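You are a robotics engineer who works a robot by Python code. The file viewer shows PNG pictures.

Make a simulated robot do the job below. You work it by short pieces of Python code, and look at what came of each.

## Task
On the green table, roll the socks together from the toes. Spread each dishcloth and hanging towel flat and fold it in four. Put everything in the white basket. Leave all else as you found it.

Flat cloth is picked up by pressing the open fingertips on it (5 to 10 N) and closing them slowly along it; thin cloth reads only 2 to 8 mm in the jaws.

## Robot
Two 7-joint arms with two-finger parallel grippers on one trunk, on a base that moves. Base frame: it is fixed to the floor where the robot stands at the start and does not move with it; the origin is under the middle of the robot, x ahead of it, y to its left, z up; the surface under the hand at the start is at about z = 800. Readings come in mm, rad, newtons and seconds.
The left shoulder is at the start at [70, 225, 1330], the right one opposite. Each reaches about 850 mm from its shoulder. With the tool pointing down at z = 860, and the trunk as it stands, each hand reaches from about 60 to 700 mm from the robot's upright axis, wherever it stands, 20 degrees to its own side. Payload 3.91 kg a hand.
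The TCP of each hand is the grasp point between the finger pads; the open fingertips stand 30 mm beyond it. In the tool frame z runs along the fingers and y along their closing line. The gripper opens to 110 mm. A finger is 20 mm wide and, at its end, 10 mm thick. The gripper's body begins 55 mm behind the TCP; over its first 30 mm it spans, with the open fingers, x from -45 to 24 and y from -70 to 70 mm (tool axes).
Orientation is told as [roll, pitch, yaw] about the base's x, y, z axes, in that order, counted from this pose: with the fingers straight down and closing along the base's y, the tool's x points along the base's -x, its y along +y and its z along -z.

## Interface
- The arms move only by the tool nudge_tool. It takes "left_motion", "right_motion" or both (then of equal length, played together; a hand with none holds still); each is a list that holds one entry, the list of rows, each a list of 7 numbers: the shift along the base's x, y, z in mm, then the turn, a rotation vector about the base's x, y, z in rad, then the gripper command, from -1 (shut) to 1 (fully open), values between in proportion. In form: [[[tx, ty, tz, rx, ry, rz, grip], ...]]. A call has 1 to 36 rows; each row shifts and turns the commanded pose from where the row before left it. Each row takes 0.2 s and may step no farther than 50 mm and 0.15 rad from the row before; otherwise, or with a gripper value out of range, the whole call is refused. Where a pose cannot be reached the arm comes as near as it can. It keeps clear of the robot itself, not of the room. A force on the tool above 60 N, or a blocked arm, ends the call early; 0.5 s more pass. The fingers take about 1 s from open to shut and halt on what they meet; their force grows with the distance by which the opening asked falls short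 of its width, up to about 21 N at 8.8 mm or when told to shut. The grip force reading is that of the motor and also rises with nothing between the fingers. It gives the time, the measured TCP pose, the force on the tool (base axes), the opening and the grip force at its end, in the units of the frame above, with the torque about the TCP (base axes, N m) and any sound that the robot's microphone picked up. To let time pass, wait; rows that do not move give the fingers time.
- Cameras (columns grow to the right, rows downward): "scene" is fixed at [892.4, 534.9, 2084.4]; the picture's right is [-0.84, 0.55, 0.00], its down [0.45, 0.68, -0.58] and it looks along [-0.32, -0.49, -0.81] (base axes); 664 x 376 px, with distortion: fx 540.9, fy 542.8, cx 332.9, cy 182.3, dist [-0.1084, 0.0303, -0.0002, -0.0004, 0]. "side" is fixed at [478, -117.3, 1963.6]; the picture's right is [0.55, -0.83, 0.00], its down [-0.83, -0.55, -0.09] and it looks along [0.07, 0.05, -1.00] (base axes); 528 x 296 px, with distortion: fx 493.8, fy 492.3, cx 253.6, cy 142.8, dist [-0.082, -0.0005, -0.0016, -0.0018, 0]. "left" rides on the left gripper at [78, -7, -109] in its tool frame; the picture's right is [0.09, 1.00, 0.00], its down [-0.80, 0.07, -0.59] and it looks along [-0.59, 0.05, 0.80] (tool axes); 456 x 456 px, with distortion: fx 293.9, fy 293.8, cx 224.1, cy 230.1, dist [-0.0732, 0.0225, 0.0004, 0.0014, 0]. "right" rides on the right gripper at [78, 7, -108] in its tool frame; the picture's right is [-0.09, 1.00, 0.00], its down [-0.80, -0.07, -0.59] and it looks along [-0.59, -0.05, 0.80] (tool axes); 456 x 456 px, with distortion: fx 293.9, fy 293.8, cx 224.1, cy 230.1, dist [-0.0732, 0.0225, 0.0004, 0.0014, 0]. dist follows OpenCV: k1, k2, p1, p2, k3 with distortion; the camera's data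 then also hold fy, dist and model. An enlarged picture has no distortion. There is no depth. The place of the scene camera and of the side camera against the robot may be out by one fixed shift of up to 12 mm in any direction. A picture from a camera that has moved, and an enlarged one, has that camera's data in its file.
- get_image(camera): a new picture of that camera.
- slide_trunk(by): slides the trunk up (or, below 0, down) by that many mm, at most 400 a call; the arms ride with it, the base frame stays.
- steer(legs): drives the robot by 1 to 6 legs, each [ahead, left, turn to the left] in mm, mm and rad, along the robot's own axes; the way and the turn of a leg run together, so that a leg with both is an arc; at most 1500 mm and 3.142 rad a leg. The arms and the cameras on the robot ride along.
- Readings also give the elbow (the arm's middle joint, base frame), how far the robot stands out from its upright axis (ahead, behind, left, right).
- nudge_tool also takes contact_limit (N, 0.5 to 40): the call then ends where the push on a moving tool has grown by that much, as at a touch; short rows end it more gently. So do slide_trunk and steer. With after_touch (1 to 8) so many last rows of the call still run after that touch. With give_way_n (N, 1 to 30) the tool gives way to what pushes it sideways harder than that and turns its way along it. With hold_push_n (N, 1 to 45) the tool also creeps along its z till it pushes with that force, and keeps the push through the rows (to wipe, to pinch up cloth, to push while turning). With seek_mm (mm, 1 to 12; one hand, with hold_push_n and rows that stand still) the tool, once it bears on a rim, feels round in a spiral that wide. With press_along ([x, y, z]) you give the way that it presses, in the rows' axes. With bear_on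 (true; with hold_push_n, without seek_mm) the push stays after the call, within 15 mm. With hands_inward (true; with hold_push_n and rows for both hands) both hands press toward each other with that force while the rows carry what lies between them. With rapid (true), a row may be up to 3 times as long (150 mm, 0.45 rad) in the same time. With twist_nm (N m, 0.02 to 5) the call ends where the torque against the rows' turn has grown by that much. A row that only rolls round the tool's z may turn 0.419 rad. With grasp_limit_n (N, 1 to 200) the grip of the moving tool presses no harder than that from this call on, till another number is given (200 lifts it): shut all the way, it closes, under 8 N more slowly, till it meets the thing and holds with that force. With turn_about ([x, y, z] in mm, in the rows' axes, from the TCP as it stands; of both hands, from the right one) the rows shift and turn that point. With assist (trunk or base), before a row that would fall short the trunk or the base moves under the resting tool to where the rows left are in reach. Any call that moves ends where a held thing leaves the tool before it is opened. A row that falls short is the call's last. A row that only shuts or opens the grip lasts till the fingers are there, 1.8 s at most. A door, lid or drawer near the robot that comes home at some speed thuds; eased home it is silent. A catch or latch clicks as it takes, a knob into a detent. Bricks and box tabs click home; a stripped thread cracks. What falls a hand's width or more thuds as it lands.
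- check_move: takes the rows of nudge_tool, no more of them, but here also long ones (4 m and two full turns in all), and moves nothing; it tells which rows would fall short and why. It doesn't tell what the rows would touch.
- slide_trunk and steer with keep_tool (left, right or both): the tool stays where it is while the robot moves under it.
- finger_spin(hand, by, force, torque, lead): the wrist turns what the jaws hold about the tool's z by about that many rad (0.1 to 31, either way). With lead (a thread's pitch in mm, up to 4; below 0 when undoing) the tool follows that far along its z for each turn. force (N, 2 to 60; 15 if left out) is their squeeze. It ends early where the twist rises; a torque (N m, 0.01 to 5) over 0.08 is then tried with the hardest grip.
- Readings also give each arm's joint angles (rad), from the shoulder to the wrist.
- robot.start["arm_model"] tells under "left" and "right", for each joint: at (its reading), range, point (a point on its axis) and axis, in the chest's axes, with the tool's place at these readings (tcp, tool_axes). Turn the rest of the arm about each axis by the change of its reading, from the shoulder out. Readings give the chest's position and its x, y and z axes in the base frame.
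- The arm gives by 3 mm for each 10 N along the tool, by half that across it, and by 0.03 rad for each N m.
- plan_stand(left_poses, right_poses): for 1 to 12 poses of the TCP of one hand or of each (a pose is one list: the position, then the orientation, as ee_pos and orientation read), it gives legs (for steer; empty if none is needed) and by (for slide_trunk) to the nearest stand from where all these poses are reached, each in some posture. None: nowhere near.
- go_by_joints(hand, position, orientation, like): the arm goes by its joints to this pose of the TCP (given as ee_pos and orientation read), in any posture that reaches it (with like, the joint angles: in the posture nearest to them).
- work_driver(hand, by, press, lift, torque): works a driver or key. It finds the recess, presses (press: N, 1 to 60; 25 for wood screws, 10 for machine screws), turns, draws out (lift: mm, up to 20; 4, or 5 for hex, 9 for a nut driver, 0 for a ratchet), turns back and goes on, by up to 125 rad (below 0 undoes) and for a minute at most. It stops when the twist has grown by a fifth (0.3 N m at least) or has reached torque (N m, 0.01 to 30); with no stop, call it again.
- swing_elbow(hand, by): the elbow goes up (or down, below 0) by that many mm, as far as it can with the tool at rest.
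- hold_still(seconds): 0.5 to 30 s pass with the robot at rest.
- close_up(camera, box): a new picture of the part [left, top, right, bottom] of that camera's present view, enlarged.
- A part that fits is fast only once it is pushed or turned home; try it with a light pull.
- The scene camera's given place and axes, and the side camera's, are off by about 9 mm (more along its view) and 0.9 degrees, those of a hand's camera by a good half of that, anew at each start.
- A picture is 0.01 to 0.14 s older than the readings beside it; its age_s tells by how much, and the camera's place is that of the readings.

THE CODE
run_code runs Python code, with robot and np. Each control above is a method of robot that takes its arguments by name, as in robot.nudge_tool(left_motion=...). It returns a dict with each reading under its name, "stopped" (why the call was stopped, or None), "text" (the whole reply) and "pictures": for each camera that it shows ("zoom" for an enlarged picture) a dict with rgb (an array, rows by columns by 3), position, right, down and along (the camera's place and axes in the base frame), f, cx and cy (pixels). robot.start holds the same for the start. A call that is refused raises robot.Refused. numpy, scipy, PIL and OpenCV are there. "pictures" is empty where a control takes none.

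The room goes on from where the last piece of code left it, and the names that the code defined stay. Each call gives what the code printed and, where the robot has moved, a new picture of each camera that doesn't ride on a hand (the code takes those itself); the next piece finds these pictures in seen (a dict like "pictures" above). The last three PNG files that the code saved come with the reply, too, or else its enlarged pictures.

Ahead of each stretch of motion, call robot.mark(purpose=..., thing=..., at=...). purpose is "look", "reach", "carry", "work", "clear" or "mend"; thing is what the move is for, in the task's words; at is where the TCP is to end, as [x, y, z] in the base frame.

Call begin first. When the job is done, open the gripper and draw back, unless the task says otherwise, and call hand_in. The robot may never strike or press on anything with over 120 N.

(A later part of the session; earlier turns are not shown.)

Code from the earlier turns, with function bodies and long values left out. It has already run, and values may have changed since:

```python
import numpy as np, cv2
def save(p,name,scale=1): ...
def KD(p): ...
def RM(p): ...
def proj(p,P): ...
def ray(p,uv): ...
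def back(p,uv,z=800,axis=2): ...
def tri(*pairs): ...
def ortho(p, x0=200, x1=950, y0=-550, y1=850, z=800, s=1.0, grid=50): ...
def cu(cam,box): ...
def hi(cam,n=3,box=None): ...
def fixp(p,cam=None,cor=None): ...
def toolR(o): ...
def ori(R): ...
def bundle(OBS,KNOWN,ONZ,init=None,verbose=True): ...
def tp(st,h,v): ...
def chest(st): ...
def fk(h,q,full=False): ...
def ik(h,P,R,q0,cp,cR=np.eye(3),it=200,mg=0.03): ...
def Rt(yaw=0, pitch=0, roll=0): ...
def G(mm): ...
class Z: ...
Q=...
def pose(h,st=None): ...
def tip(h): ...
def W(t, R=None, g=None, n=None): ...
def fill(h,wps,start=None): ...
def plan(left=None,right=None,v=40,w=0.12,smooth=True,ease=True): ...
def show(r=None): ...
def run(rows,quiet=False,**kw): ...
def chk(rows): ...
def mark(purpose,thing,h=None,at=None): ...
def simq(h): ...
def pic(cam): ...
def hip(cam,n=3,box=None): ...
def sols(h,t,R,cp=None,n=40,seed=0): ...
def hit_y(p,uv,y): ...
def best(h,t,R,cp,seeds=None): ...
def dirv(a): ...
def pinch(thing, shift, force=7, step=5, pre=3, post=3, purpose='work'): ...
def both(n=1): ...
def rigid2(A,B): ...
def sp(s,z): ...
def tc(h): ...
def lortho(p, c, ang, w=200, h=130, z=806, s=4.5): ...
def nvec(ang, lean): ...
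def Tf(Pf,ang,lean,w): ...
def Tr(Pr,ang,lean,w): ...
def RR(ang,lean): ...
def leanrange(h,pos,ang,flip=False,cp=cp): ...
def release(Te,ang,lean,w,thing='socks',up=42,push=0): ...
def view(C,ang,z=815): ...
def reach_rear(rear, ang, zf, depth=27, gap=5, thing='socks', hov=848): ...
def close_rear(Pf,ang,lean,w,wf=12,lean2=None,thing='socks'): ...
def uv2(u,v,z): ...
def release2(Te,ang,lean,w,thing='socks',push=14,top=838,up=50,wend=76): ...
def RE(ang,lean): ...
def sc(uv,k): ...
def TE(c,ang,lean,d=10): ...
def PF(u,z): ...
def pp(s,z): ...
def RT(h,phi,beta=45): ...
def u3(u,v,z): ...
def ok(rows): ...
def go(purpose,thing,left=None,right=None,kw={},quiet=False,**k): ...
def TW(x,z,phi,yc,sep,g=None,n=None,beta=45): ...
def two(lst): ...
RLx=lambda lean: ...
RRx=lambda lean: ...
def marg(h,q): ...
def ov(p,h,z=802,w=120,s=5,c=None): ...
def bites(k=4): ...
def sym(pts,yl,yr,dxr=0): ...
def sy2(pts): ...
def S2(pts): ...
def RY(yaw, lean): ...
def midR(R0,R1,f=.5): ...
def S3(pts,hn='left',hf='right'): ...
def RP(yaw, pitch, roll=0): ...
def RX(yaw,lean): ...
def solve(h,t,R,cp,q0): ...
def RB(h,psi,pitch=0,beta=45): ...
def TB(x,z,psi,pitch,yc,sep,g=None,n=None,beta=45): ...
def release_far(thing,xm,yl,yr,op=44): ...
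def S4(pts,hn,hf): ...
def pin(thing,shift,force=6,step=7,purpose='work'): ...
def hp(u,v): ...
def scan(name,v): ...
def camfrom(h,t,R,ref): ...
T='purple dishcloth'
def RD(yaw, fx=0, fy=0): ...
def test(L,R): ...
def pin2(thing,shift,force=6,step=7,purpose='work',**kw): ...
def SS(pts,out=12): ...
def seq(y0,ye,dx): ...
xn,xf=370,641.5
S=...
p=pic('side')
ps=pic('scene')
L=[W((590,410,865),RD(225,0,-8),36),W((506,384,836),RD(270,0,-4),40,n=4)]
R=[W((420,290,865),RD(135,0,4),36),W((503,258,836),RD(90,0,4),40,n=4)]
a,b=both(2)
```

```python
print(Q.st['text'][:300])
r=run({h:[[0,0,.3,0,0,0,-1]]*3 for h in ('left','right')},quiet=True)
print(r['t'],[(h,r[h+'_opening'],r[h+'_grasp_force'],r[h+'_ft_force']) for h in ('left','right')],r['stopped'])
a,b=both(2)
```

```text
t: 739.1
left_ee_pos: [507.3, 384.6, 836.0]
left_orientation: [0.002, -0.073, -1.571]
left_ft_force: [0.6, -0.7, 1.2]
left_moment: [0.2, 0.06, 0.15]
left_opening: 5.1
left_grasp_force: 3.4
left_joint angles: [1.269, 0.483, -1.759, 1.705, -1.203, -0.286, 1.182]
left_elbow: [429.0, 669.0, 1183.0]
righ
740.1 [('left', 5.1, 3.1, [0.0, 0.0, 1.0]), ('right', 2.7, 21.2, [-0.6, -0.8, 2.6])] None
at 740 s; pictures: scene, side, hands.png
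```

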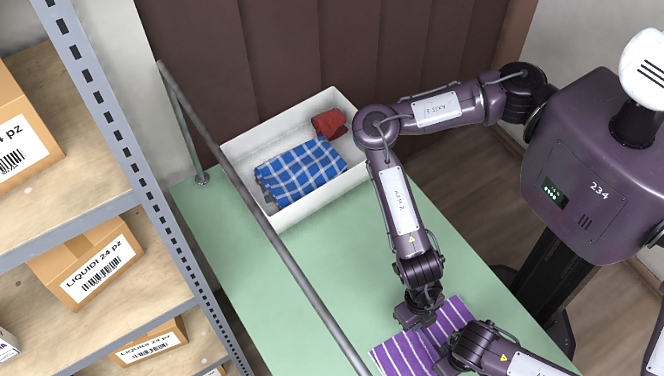

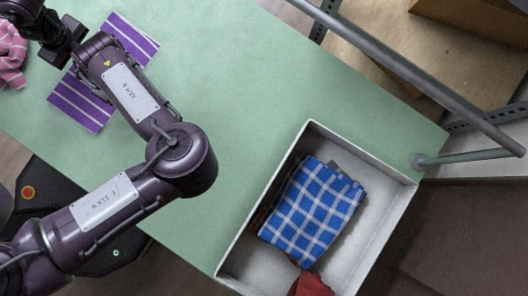

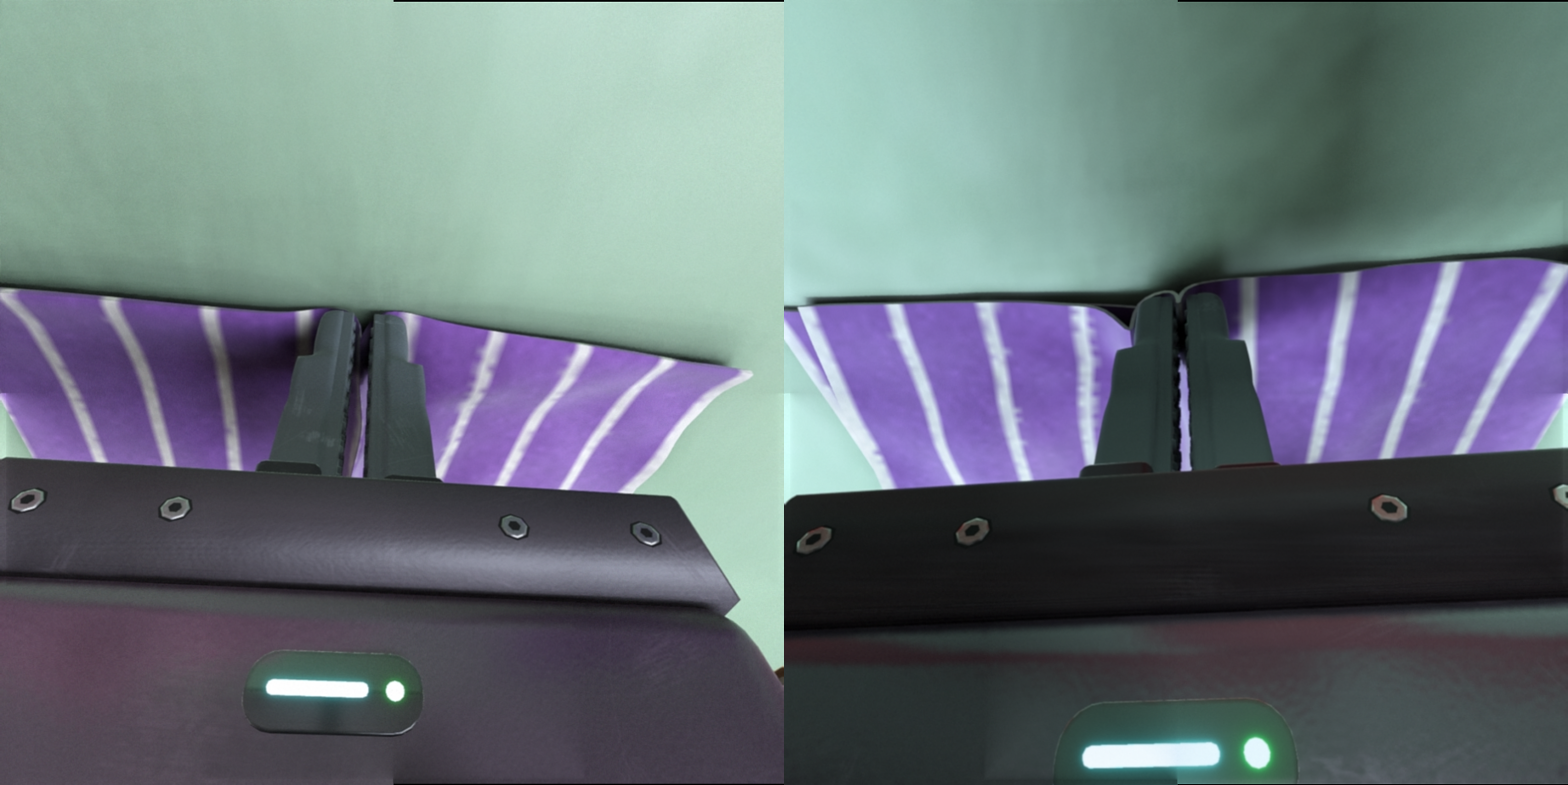

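```python
S=SS([(507,504,383,256.5,840,0,0,4)],4)
r=go('work',T,**S)
a,b=both(2)
```

```text
5 rows: every row is in reach
t 741.5 stopped: None
  L tip [507.  382.2 840.2] rpy [  0.1  -4.2 -90. ] F [0.5, -0.1, 0.4] open 5.1 gf 3.5 q [ 1.37  0.49 -1.78  1.78 -1.23 -0.22  1.26] el [435.0, 672.0, 1211.0]
  R tip [504.1 256.  840.1] rpy [ 0.2 -3.9 89.9] F [2.1, -0.3, 1.2] open 2.4 gf 20.9 q [ 1.51  0.47 -1.96  1.82 -1.12 -0.13  1.32] el [443.0, -22.0, 1245.0]
   left joints allow a turn about the tool's z of: [4.538, -1.745] | right joints allow a turn about the tool's z of: [1.745, -4.538]
at 742 s; pictures: scene, side, hands.png
```

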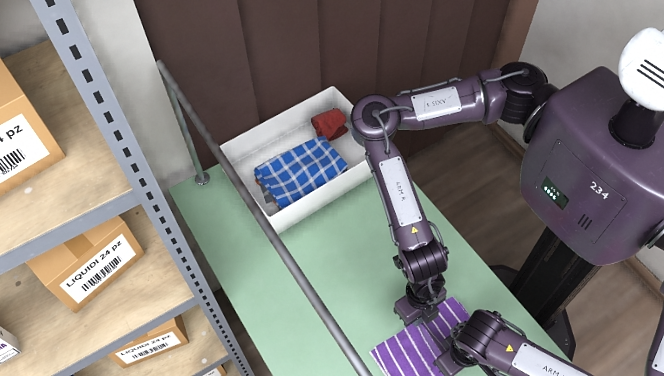

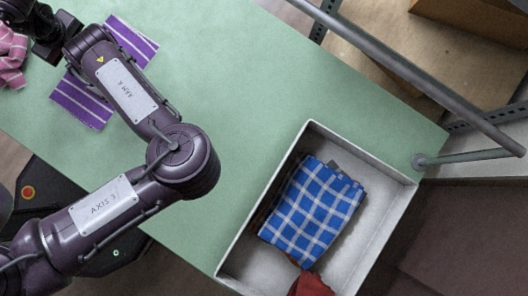

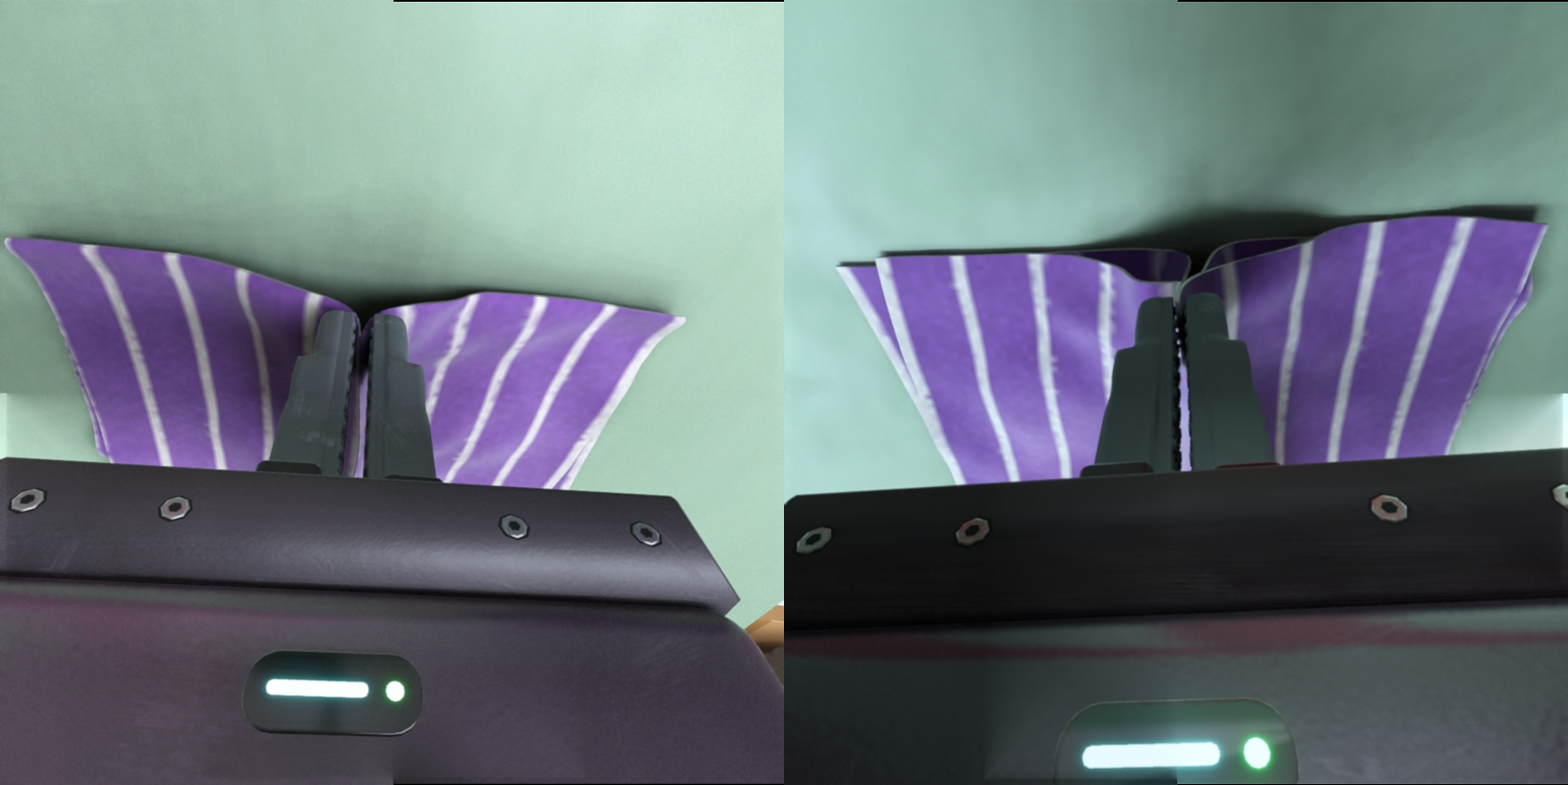

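```python
L=[W((507,383,832),RD(270,0,-4),0,n=3),W((507,383,809),RD(270,0,-4),0,n=4)]
R=[W((503,257,832),RD(90,0,4),30,n=3),W((502,258,803),RD(90,0,4),30,n=4)]
r=go('mend',T,left=L,right=R)
a,b=both(2)
```

```text
8 rows: every row is in reach
t 743.5 stopped: None
  L tip [506.4 383.6 809.2] rpy [ -0.1  -3.5 -90. ] F [3.1, -1.5, 2.3] open 5.1 gf 3.3 q [ 1.32  0.47 -1.81  1.71 -1.19 -0.25  1.22] el [434.0, 665.0, 1195.0]
  R tip [501.5 258.3 803.3] rpy [-0.2 -4.  90.1] F [1.2, 1.2, 2.0] open 29.7 gf 0.1 q [ 1.44  0.44 -1.99  1.75 -1.05 -0.19  1.28] el [443.0, -15.0, 1223.0]
   left joints allow a turn about the tool's z of: [4.538, -1.92] | right joints allow a turn about the tool's z of: [1.92, -4.538]
at 744 s; pictures: scene, side, hands.png
```

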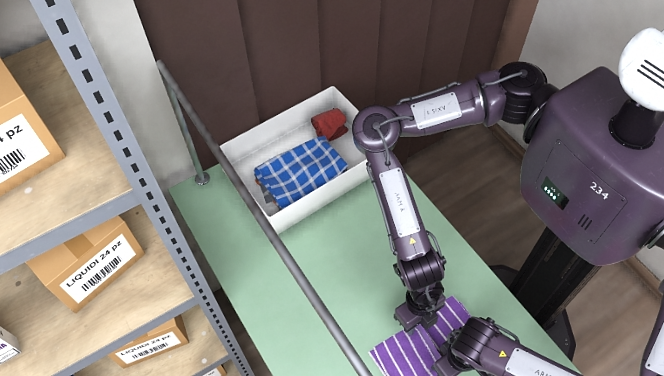

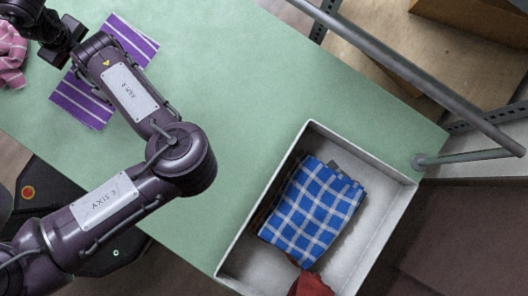

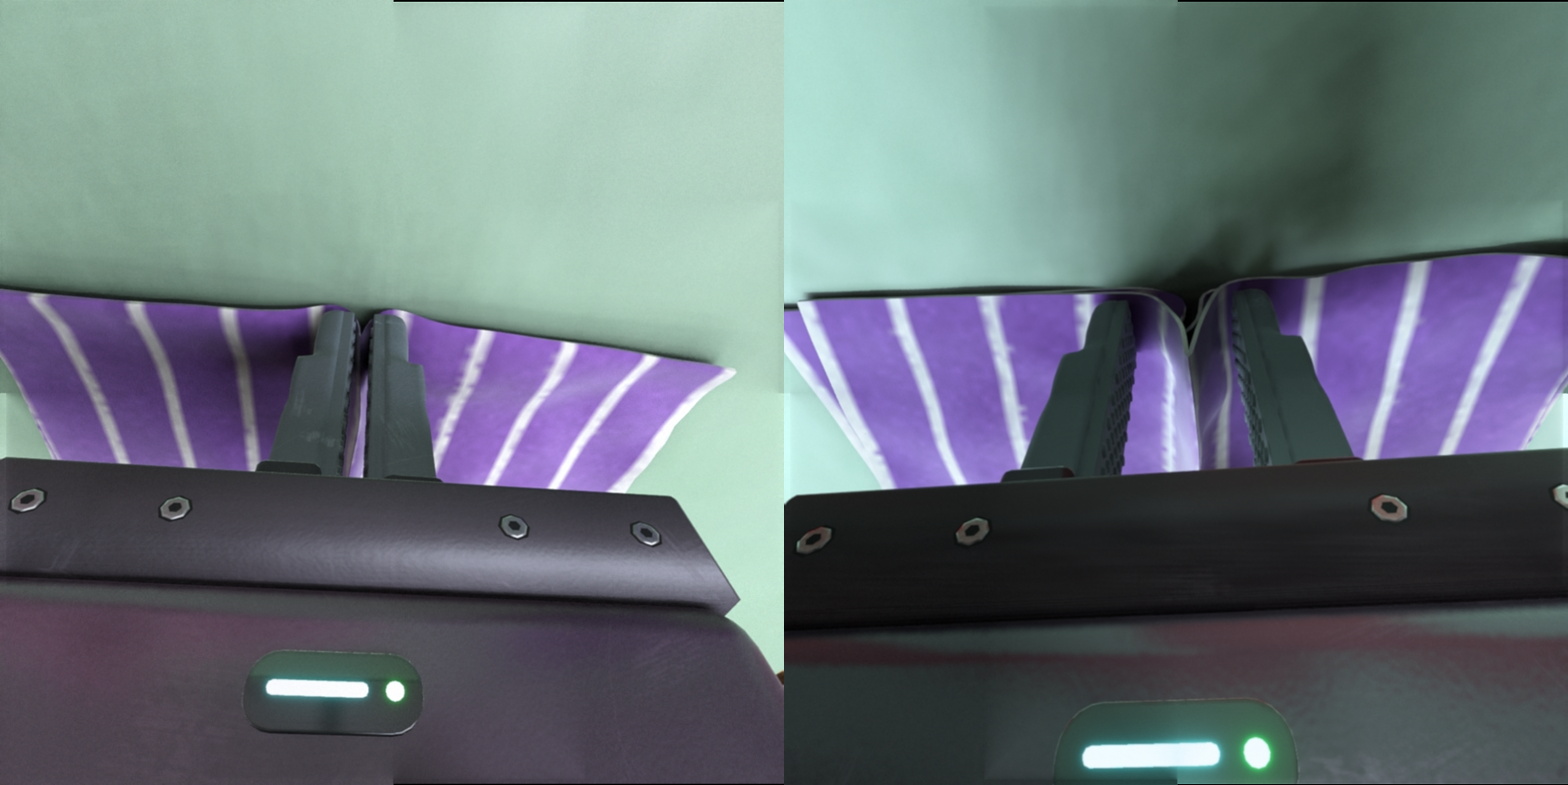

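```python
mark('mend',T,at=pose('right')[0])
r=run({'right':[[0,0,-1,0,0,0,G(16)],[0,0,0,0,0,0,-1],[0,0,0,0,0,0,-1],[0,0,0,0,0,0,-1]],'left':[[0,0,0,0,0,0,-1]]*4},quiet=True,grasp_limit_n=200)
print(r['t'],[(h,r[h+'_opening'],r[h+'_grasp_force'],r[h+'_ft_force']) for h in ('left','right')],r['stopped'])
a,b=both(2)
```

```text
745.0 [('left', 5.1, 3.1, [3.1, -1.5, 2.3]), ('right', 4.9, 13.7, [0.7, -0.4, 3.8])] None
at 745 s; pictures: scene, side, hands.png
```

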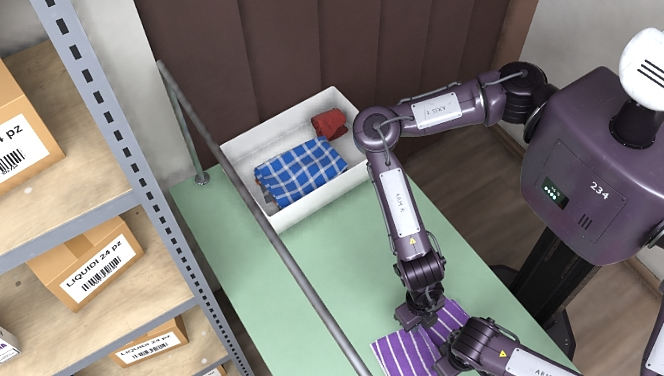

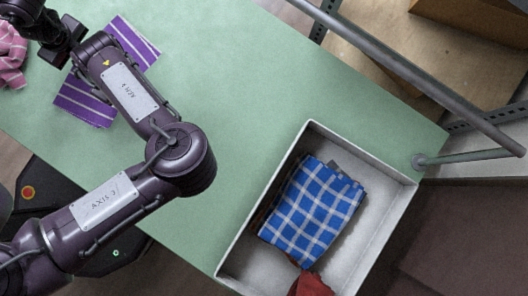

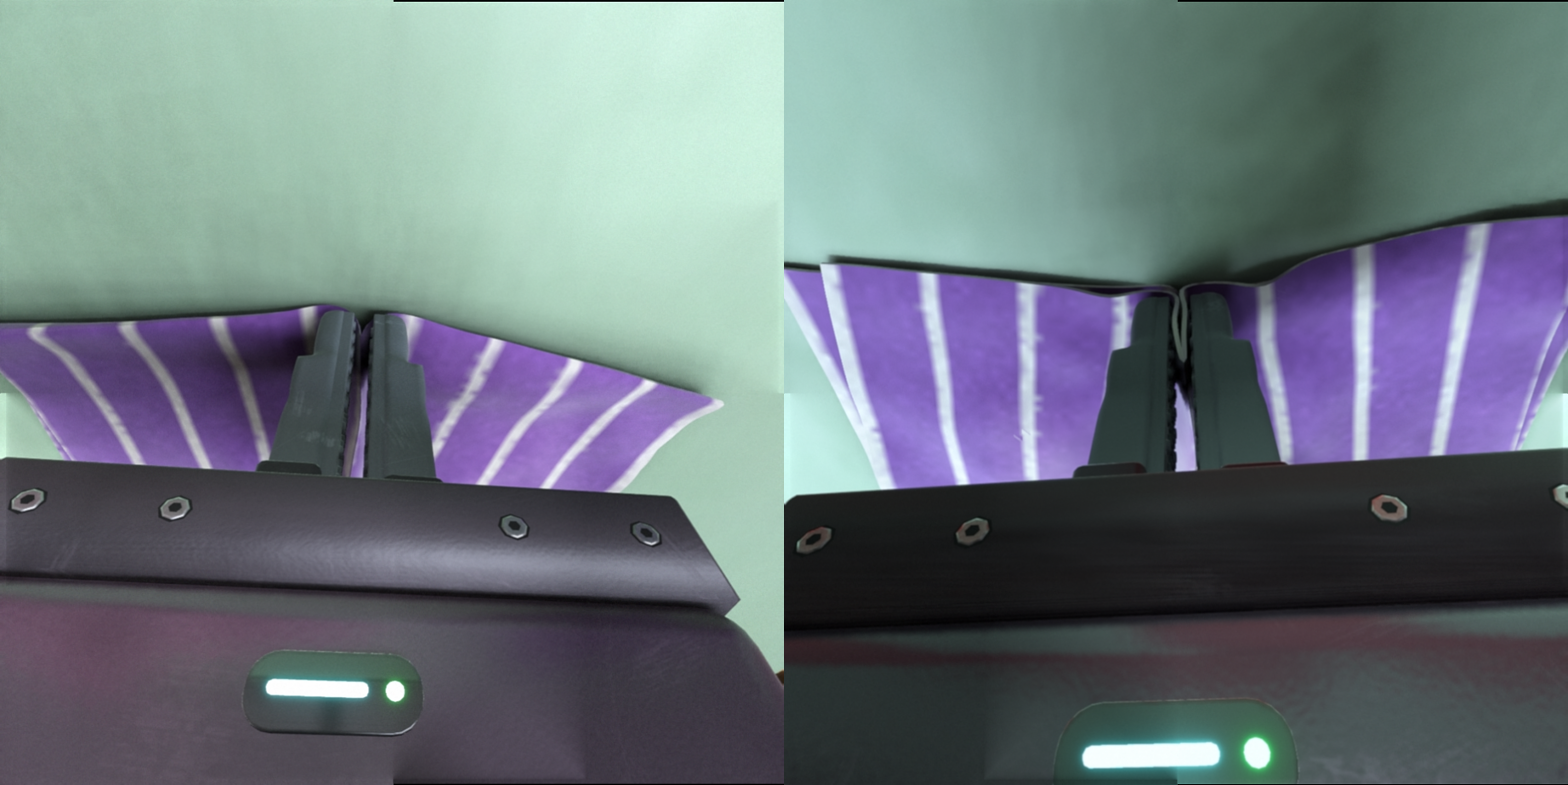

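```python
def SZ(pts,out=4,dz=0):
    return dict(left=[W((x,yl,z),RD(270,ln,-out),g,n) for x,yl,yr,z,ln,g,n in pts],right=[W((x,yr,z-dz),RD(90,ln,out),g,n) for x,yl,yr,z,ln,g,n in pts])
r=go('work',T,**SZ([(508,383,258,858,0,0,3),(540,383,258,915,0,0,2),(590,383,258,950,0,0,3)],4,11))
a,b=both(2)
zz=robot.close_up(camera='scene',box=[340,270,480,376])['pictures']['zoom'];save(zz,'z1.png',1.6)
```

```text
9 rows: every row is in reach
t 747.3 stopped: None
  L tip [590.7 382.8 949.9] rpy [ -0.2  -4.2 -90.3] F [0.3, -0.8, 1.0] open 5.1 gf 3.2 q [ 1.77  0.4  -1.91  1.63 -1.23  0.2   1.23] el [447.0, 646.0, 1318.0]
  R tip [590.5 258.1 938.2] rpy [-0.1 -4.  90.1] F [1.9, 1.2, 0.0] open 4.9 gf 13.0 q [ 1.75  0.4  -1.92  1.63 -1.21  0.17  1.23] el [448.0, -3.0, 1312.0]
   left joints allow a turn about the tool's z of: [4.538, -1.745] | right joints allow a turn about the tool's z of: [1.745, -4.538]
at 749 s; pictures: scene, side, hands.png, z1.png
```

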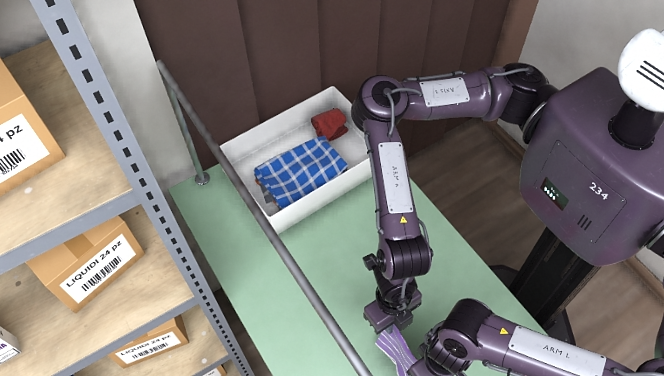

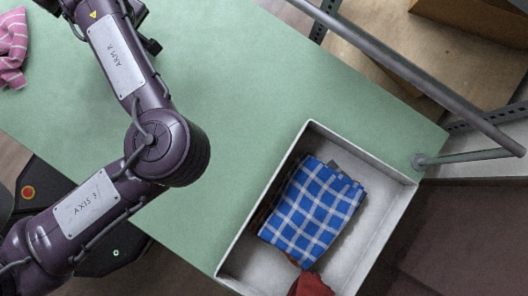

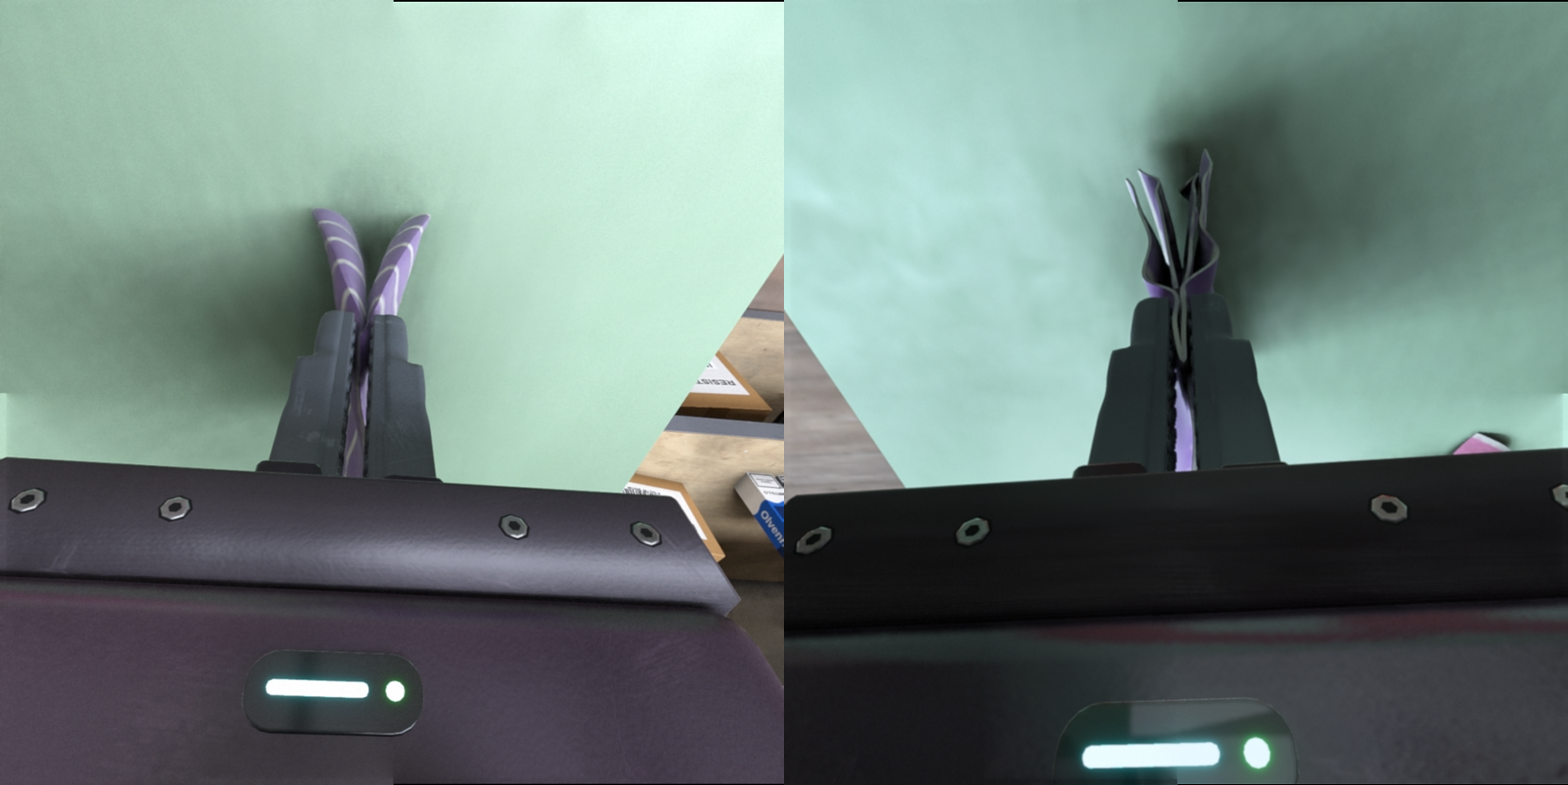

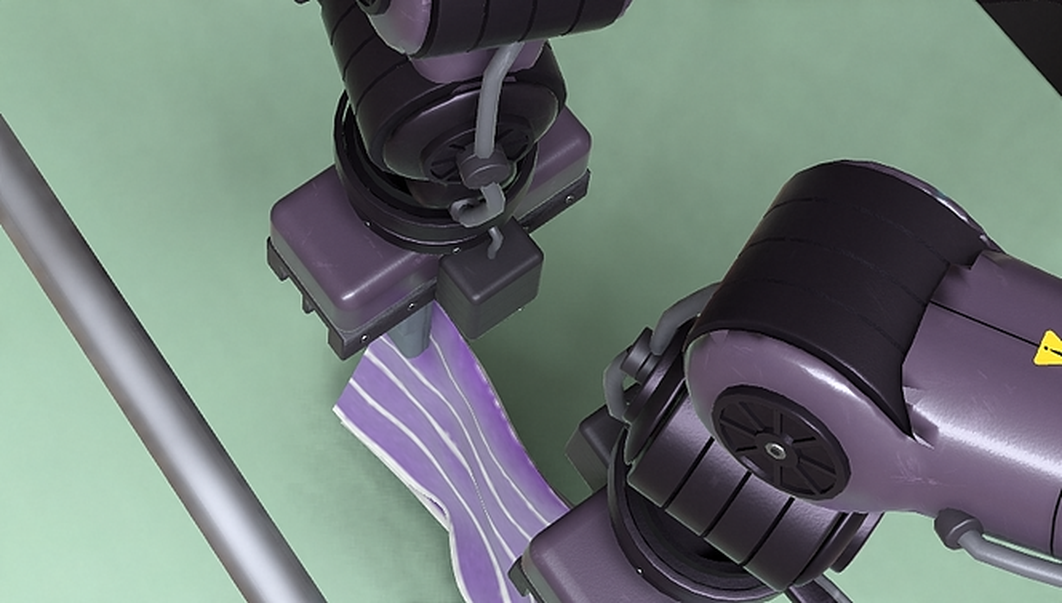

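```python
def SY(pts,yl,yr,out=4):
    return dict(left=[W((x,yl,z),RD(270,ln,-out),g,n) for x,z,ln,dx,dz,g,n in pts],right=[W((x+dx,yr,z-dz),RD(90,ln,out),g,n) for x,z,ln,dx,dz,g,n in pts])
r=go('work',T,**SY([(560,937,16,3,10,0,2),(512,910,30,6,9,0,2),(460,858,32,8,8,0,2),(415,828,30,10,5,0,2),(393,819,28,11,2,0,3)],383,258),v=40,w=.14)
a,b=both(2)
zz=robot.close_up(camera='scene',box=[380,270,520,376])['pictures']['zoom'];save(zz,'z1.png',1.6)
```

```text
13 rows: every row is in reach
t 751.9 stopped: None
  L tip [393.1 382.9 818.5] rpy [ 28.6  -3.8 -90.9] F [1.2, -1.4, 2.7] open 4.9 gf 2.5 q [ 1.36  0.17 -2.22  2.2  -1.34 -1.04  2.13] el [457.0, 582.0, 1195.0]
  R tip [403.8 257.6 816.3] rpy [-28.   -3.9  90.7] F [4.3, -0.5, 0.0] open 4.9 gf 13.1 q [ 1.37  0.25 -2.21  2.19 -1.24 -1.03  1.98] el [454.0, 39.0, 1198.0]
   left joints allow a turn about the tool's z of: [1.571, -4.189] | right joints allow a turn about the tool's z of: [5.061, -0.698]
at 752 s; pictures: scene, side, hands.png, z1.png
```

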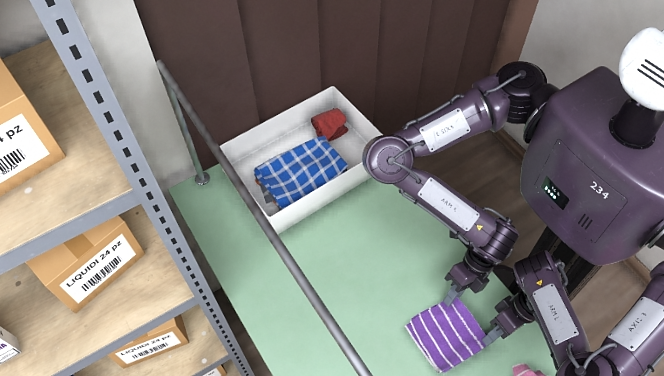

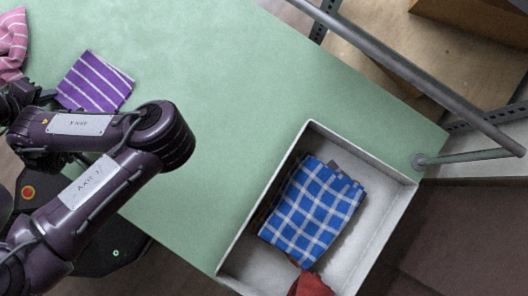

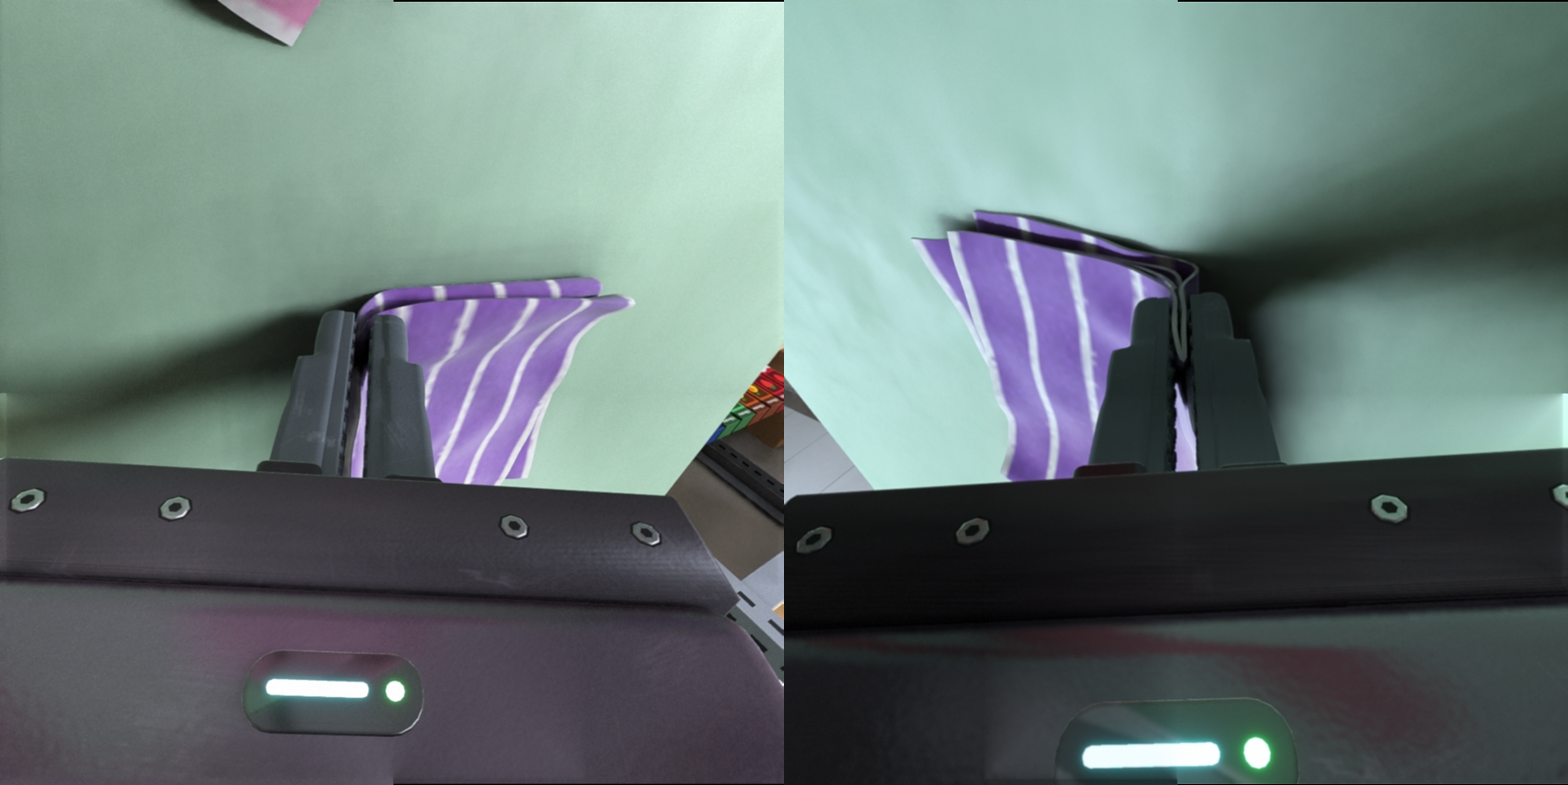

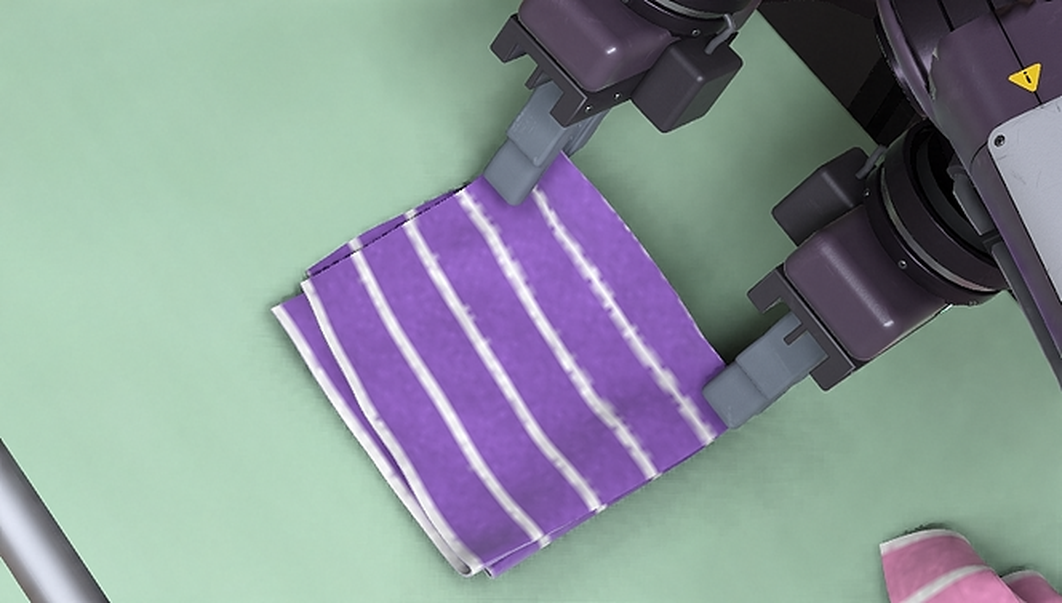

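```python
r=go('clear',T,**SY([(382,821,26,8,1,28,4),(372,832,20,6,0,32,2),(374,858,12,4,0,36,2)],383,258),quiet=True)
a,b=both(2)
p=pic('side');ps=pic('scene')
save(np.hstack([ortho(ps,300,600,180,480,806,2.4,50),ortho(p,300,600,180,480,806,2.4,50)]),'o.png')
```

```text
9 rows: every row is in reach
at 754 s; pictures: scene, side, hands.png, o.png
```

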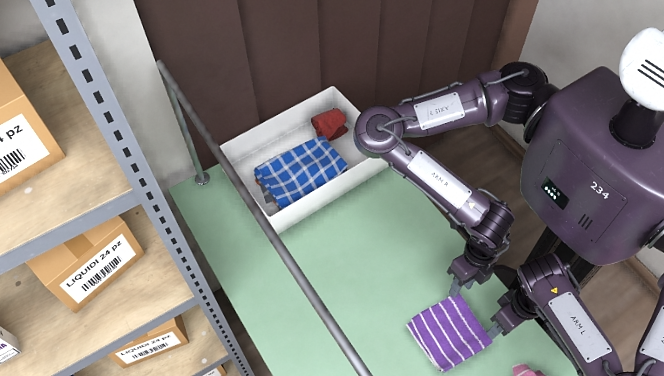

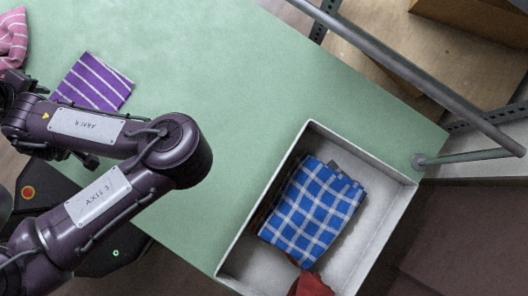

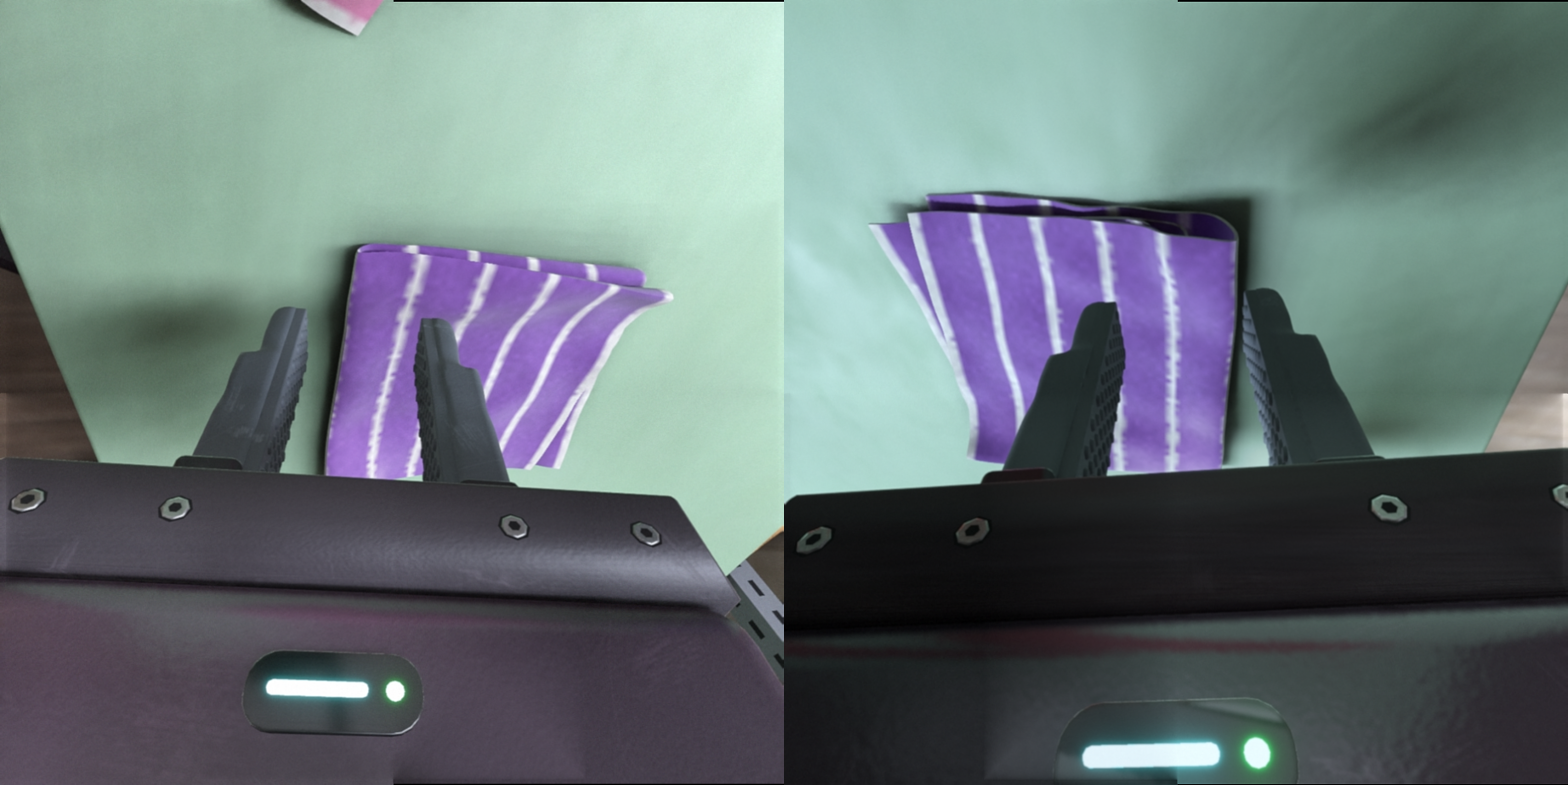

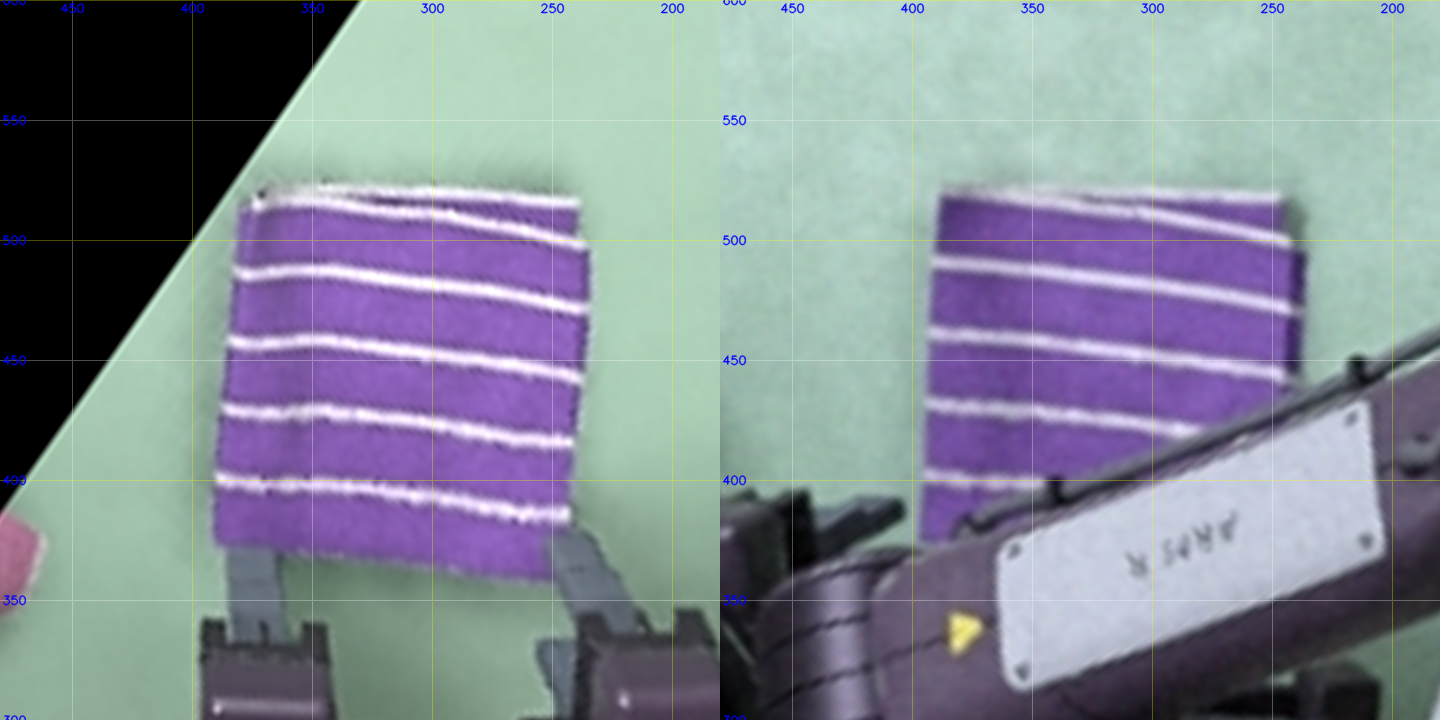

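```python
zc=robot.close_up(camera='scene',box=[235,115,365,225])['pictures']['zoom']
zs=robot.close_up(camera='side',box=[235,135,395,290])['pictures']['zoom']
save(np.hstack([ortho(zc,350,660,-380,-140,845,3,20),ortho(zs,350,660,-380,-140,845,3,20)]),'o.png')
import cv2
best_=[]
for cx,cy in ((420,-260),(490,-260),(560,-260),(490,-310),(490,-215)):
    sc=[]
    for zz_ in range(815,885,3):
        A=ortho(zc,cx-28,cx+28,cy-28,cy+28,zz_,2,0) if False else None
        g=np.stack(np.meshgrid(np.arange(cx-28,cx+28,1.),np.arange(cy-28,cy+28,1.)),-1).reshape(-1,2);P=np.c_[g,np.full(len(g),zz_)]
        I=[]
        for c in (zc,zs):
            uv=np.array(proj(c,P)).reshape(-1,2).astype(np.float32)
            I.append(cv2.remap(c['rgb'][:,:,0].astype(np.float32),uv[:,0].reshape(56,56),uv[:,1].reshape(56,56),cv2.INTER_LINEAR).ravel())
        sc.append((np.corrcoef(I[0],I[1])[0,1],zz_))
    print(cx,cy,sorted(sc)[::-1][:3])
```

```text
420 -260 [(np.float64(0.41572081758127183), 833), (np.float64(0.40891671208484504), 836), (np.float64(0.39898300828808253), 830)]
490 -260 [(np.float64(0.4333626957310396), 815), (np.float64(0.3868556130341778), 818), (np.float64(0.33457688564501825), 821)]
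560 -260 [(np.float64(0.30951102551397025), 824), (np.float64(0.3090198983564454), 827), (np.float64(0.2743047279763259), 821)]
490 -310 [(np.float64(0.20748411196590502), 815), (np.float64(0.17924709421185392), 818), (np.float64(0.14859326710183068), 821)]
490 -215 [(np.float64(0.26098746807310713), 881), (np.float64(0.254782596417717), 884), (np.float64(0.15364288509804339), 878)]
at 754 s; pictures: o.png
```

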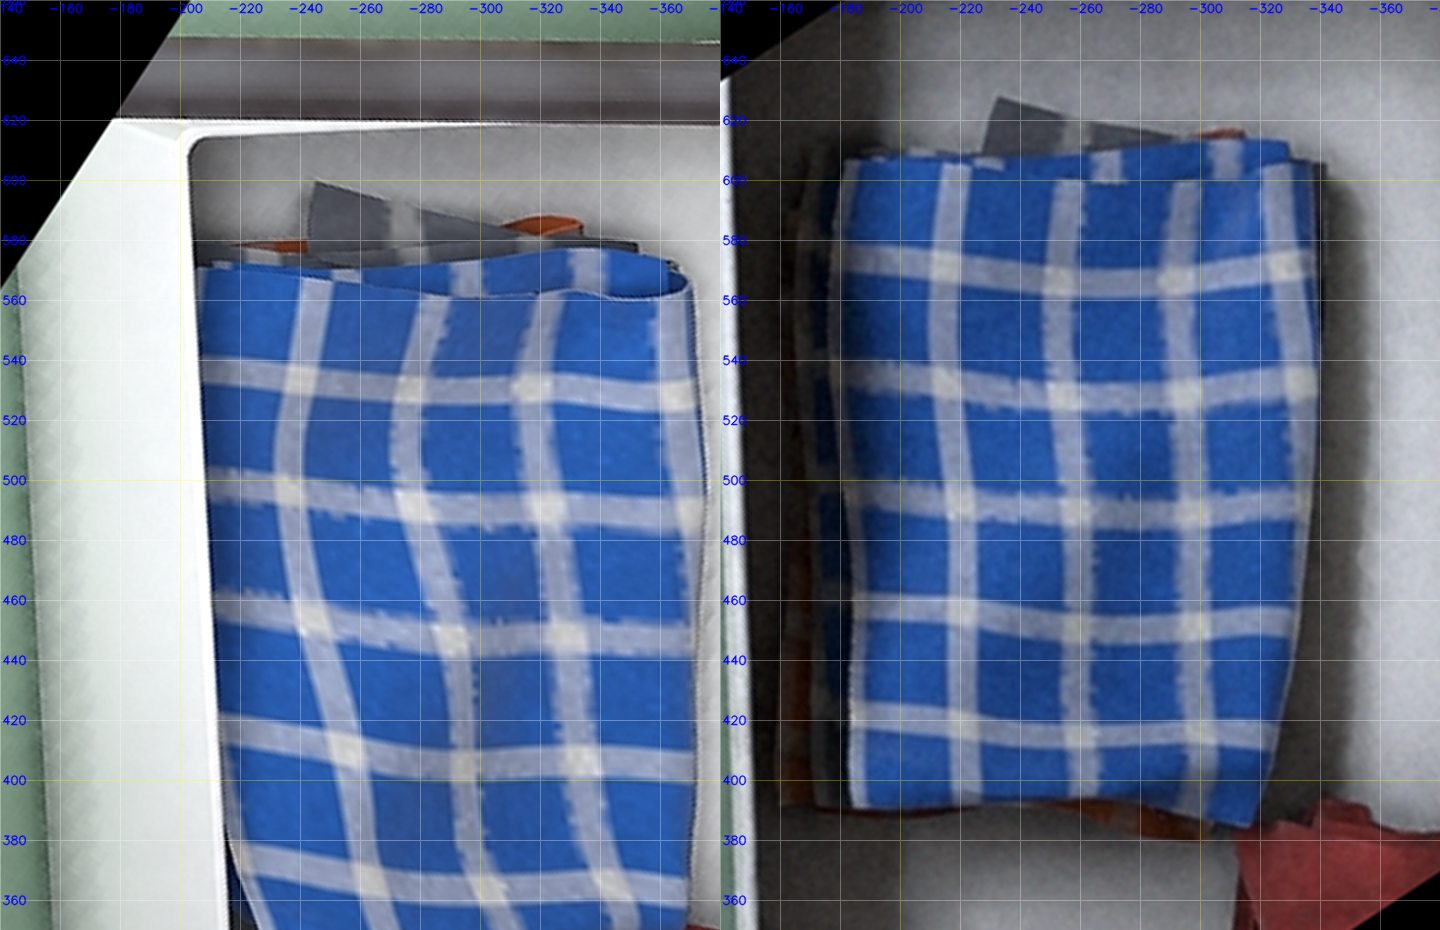

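```python
ps=pic('scene');p=pic('side')
for cx,cy in ((420,-260),(490,-260),(560,-260),(490,-310),(490,-220),(560,-310)):
    sc=[]
    for zz_ in range(815,895,2):
        g=np.stack(np.meshgrid(np.arange(cx-28,cx+28,1.),np.arange(cy-28,cy+28,1.)),-1).reshape(-1,2);P=np.c_[g,np.full(len(g),zz_)]
        I=[]
        for c in (ps,p):
            uv=np.array(proj(c,P)).reshape(-1,2).astype(np.float32)
            I.append(cv2.remap(c['rgb'][:,:,0].astype(np.float32),uv[:,0].reshape(56,56),uv[:,1].reshape(56,56),cv2.INTER_LINEAR).ravel())
        sc.append((round(float(np.corrcoef(I[0],I[1])[0,1]),2),zz_))
    print(cx,cy,sorted(sc)[::-1][:3])
save(np.hstack([ortho(ps,350,660,-380,-140,850,3,20),ortho(p,350,660,-380,-140,850,3,20)]),'o.png')
```

```text
420 -260 [(0.8, 853), (0.79, 851), (0.78, 855)]
490 -260 [(0.89, 837), (0.89, 835), (0.88, 839)]
560 -260 [(0.89, 831), (0.88, 833), (0.86, 829)]
490 -310 [(0.91, 839), (0.91, 837), (0.89, 835)]
490 -220 [(0.75, 837), (0.74, 835), (0.72, 839)]
560 -310 [(0.72, 833), (0.72, 831), (0.71, 835)]
at 754 s; pictures: o.png
```

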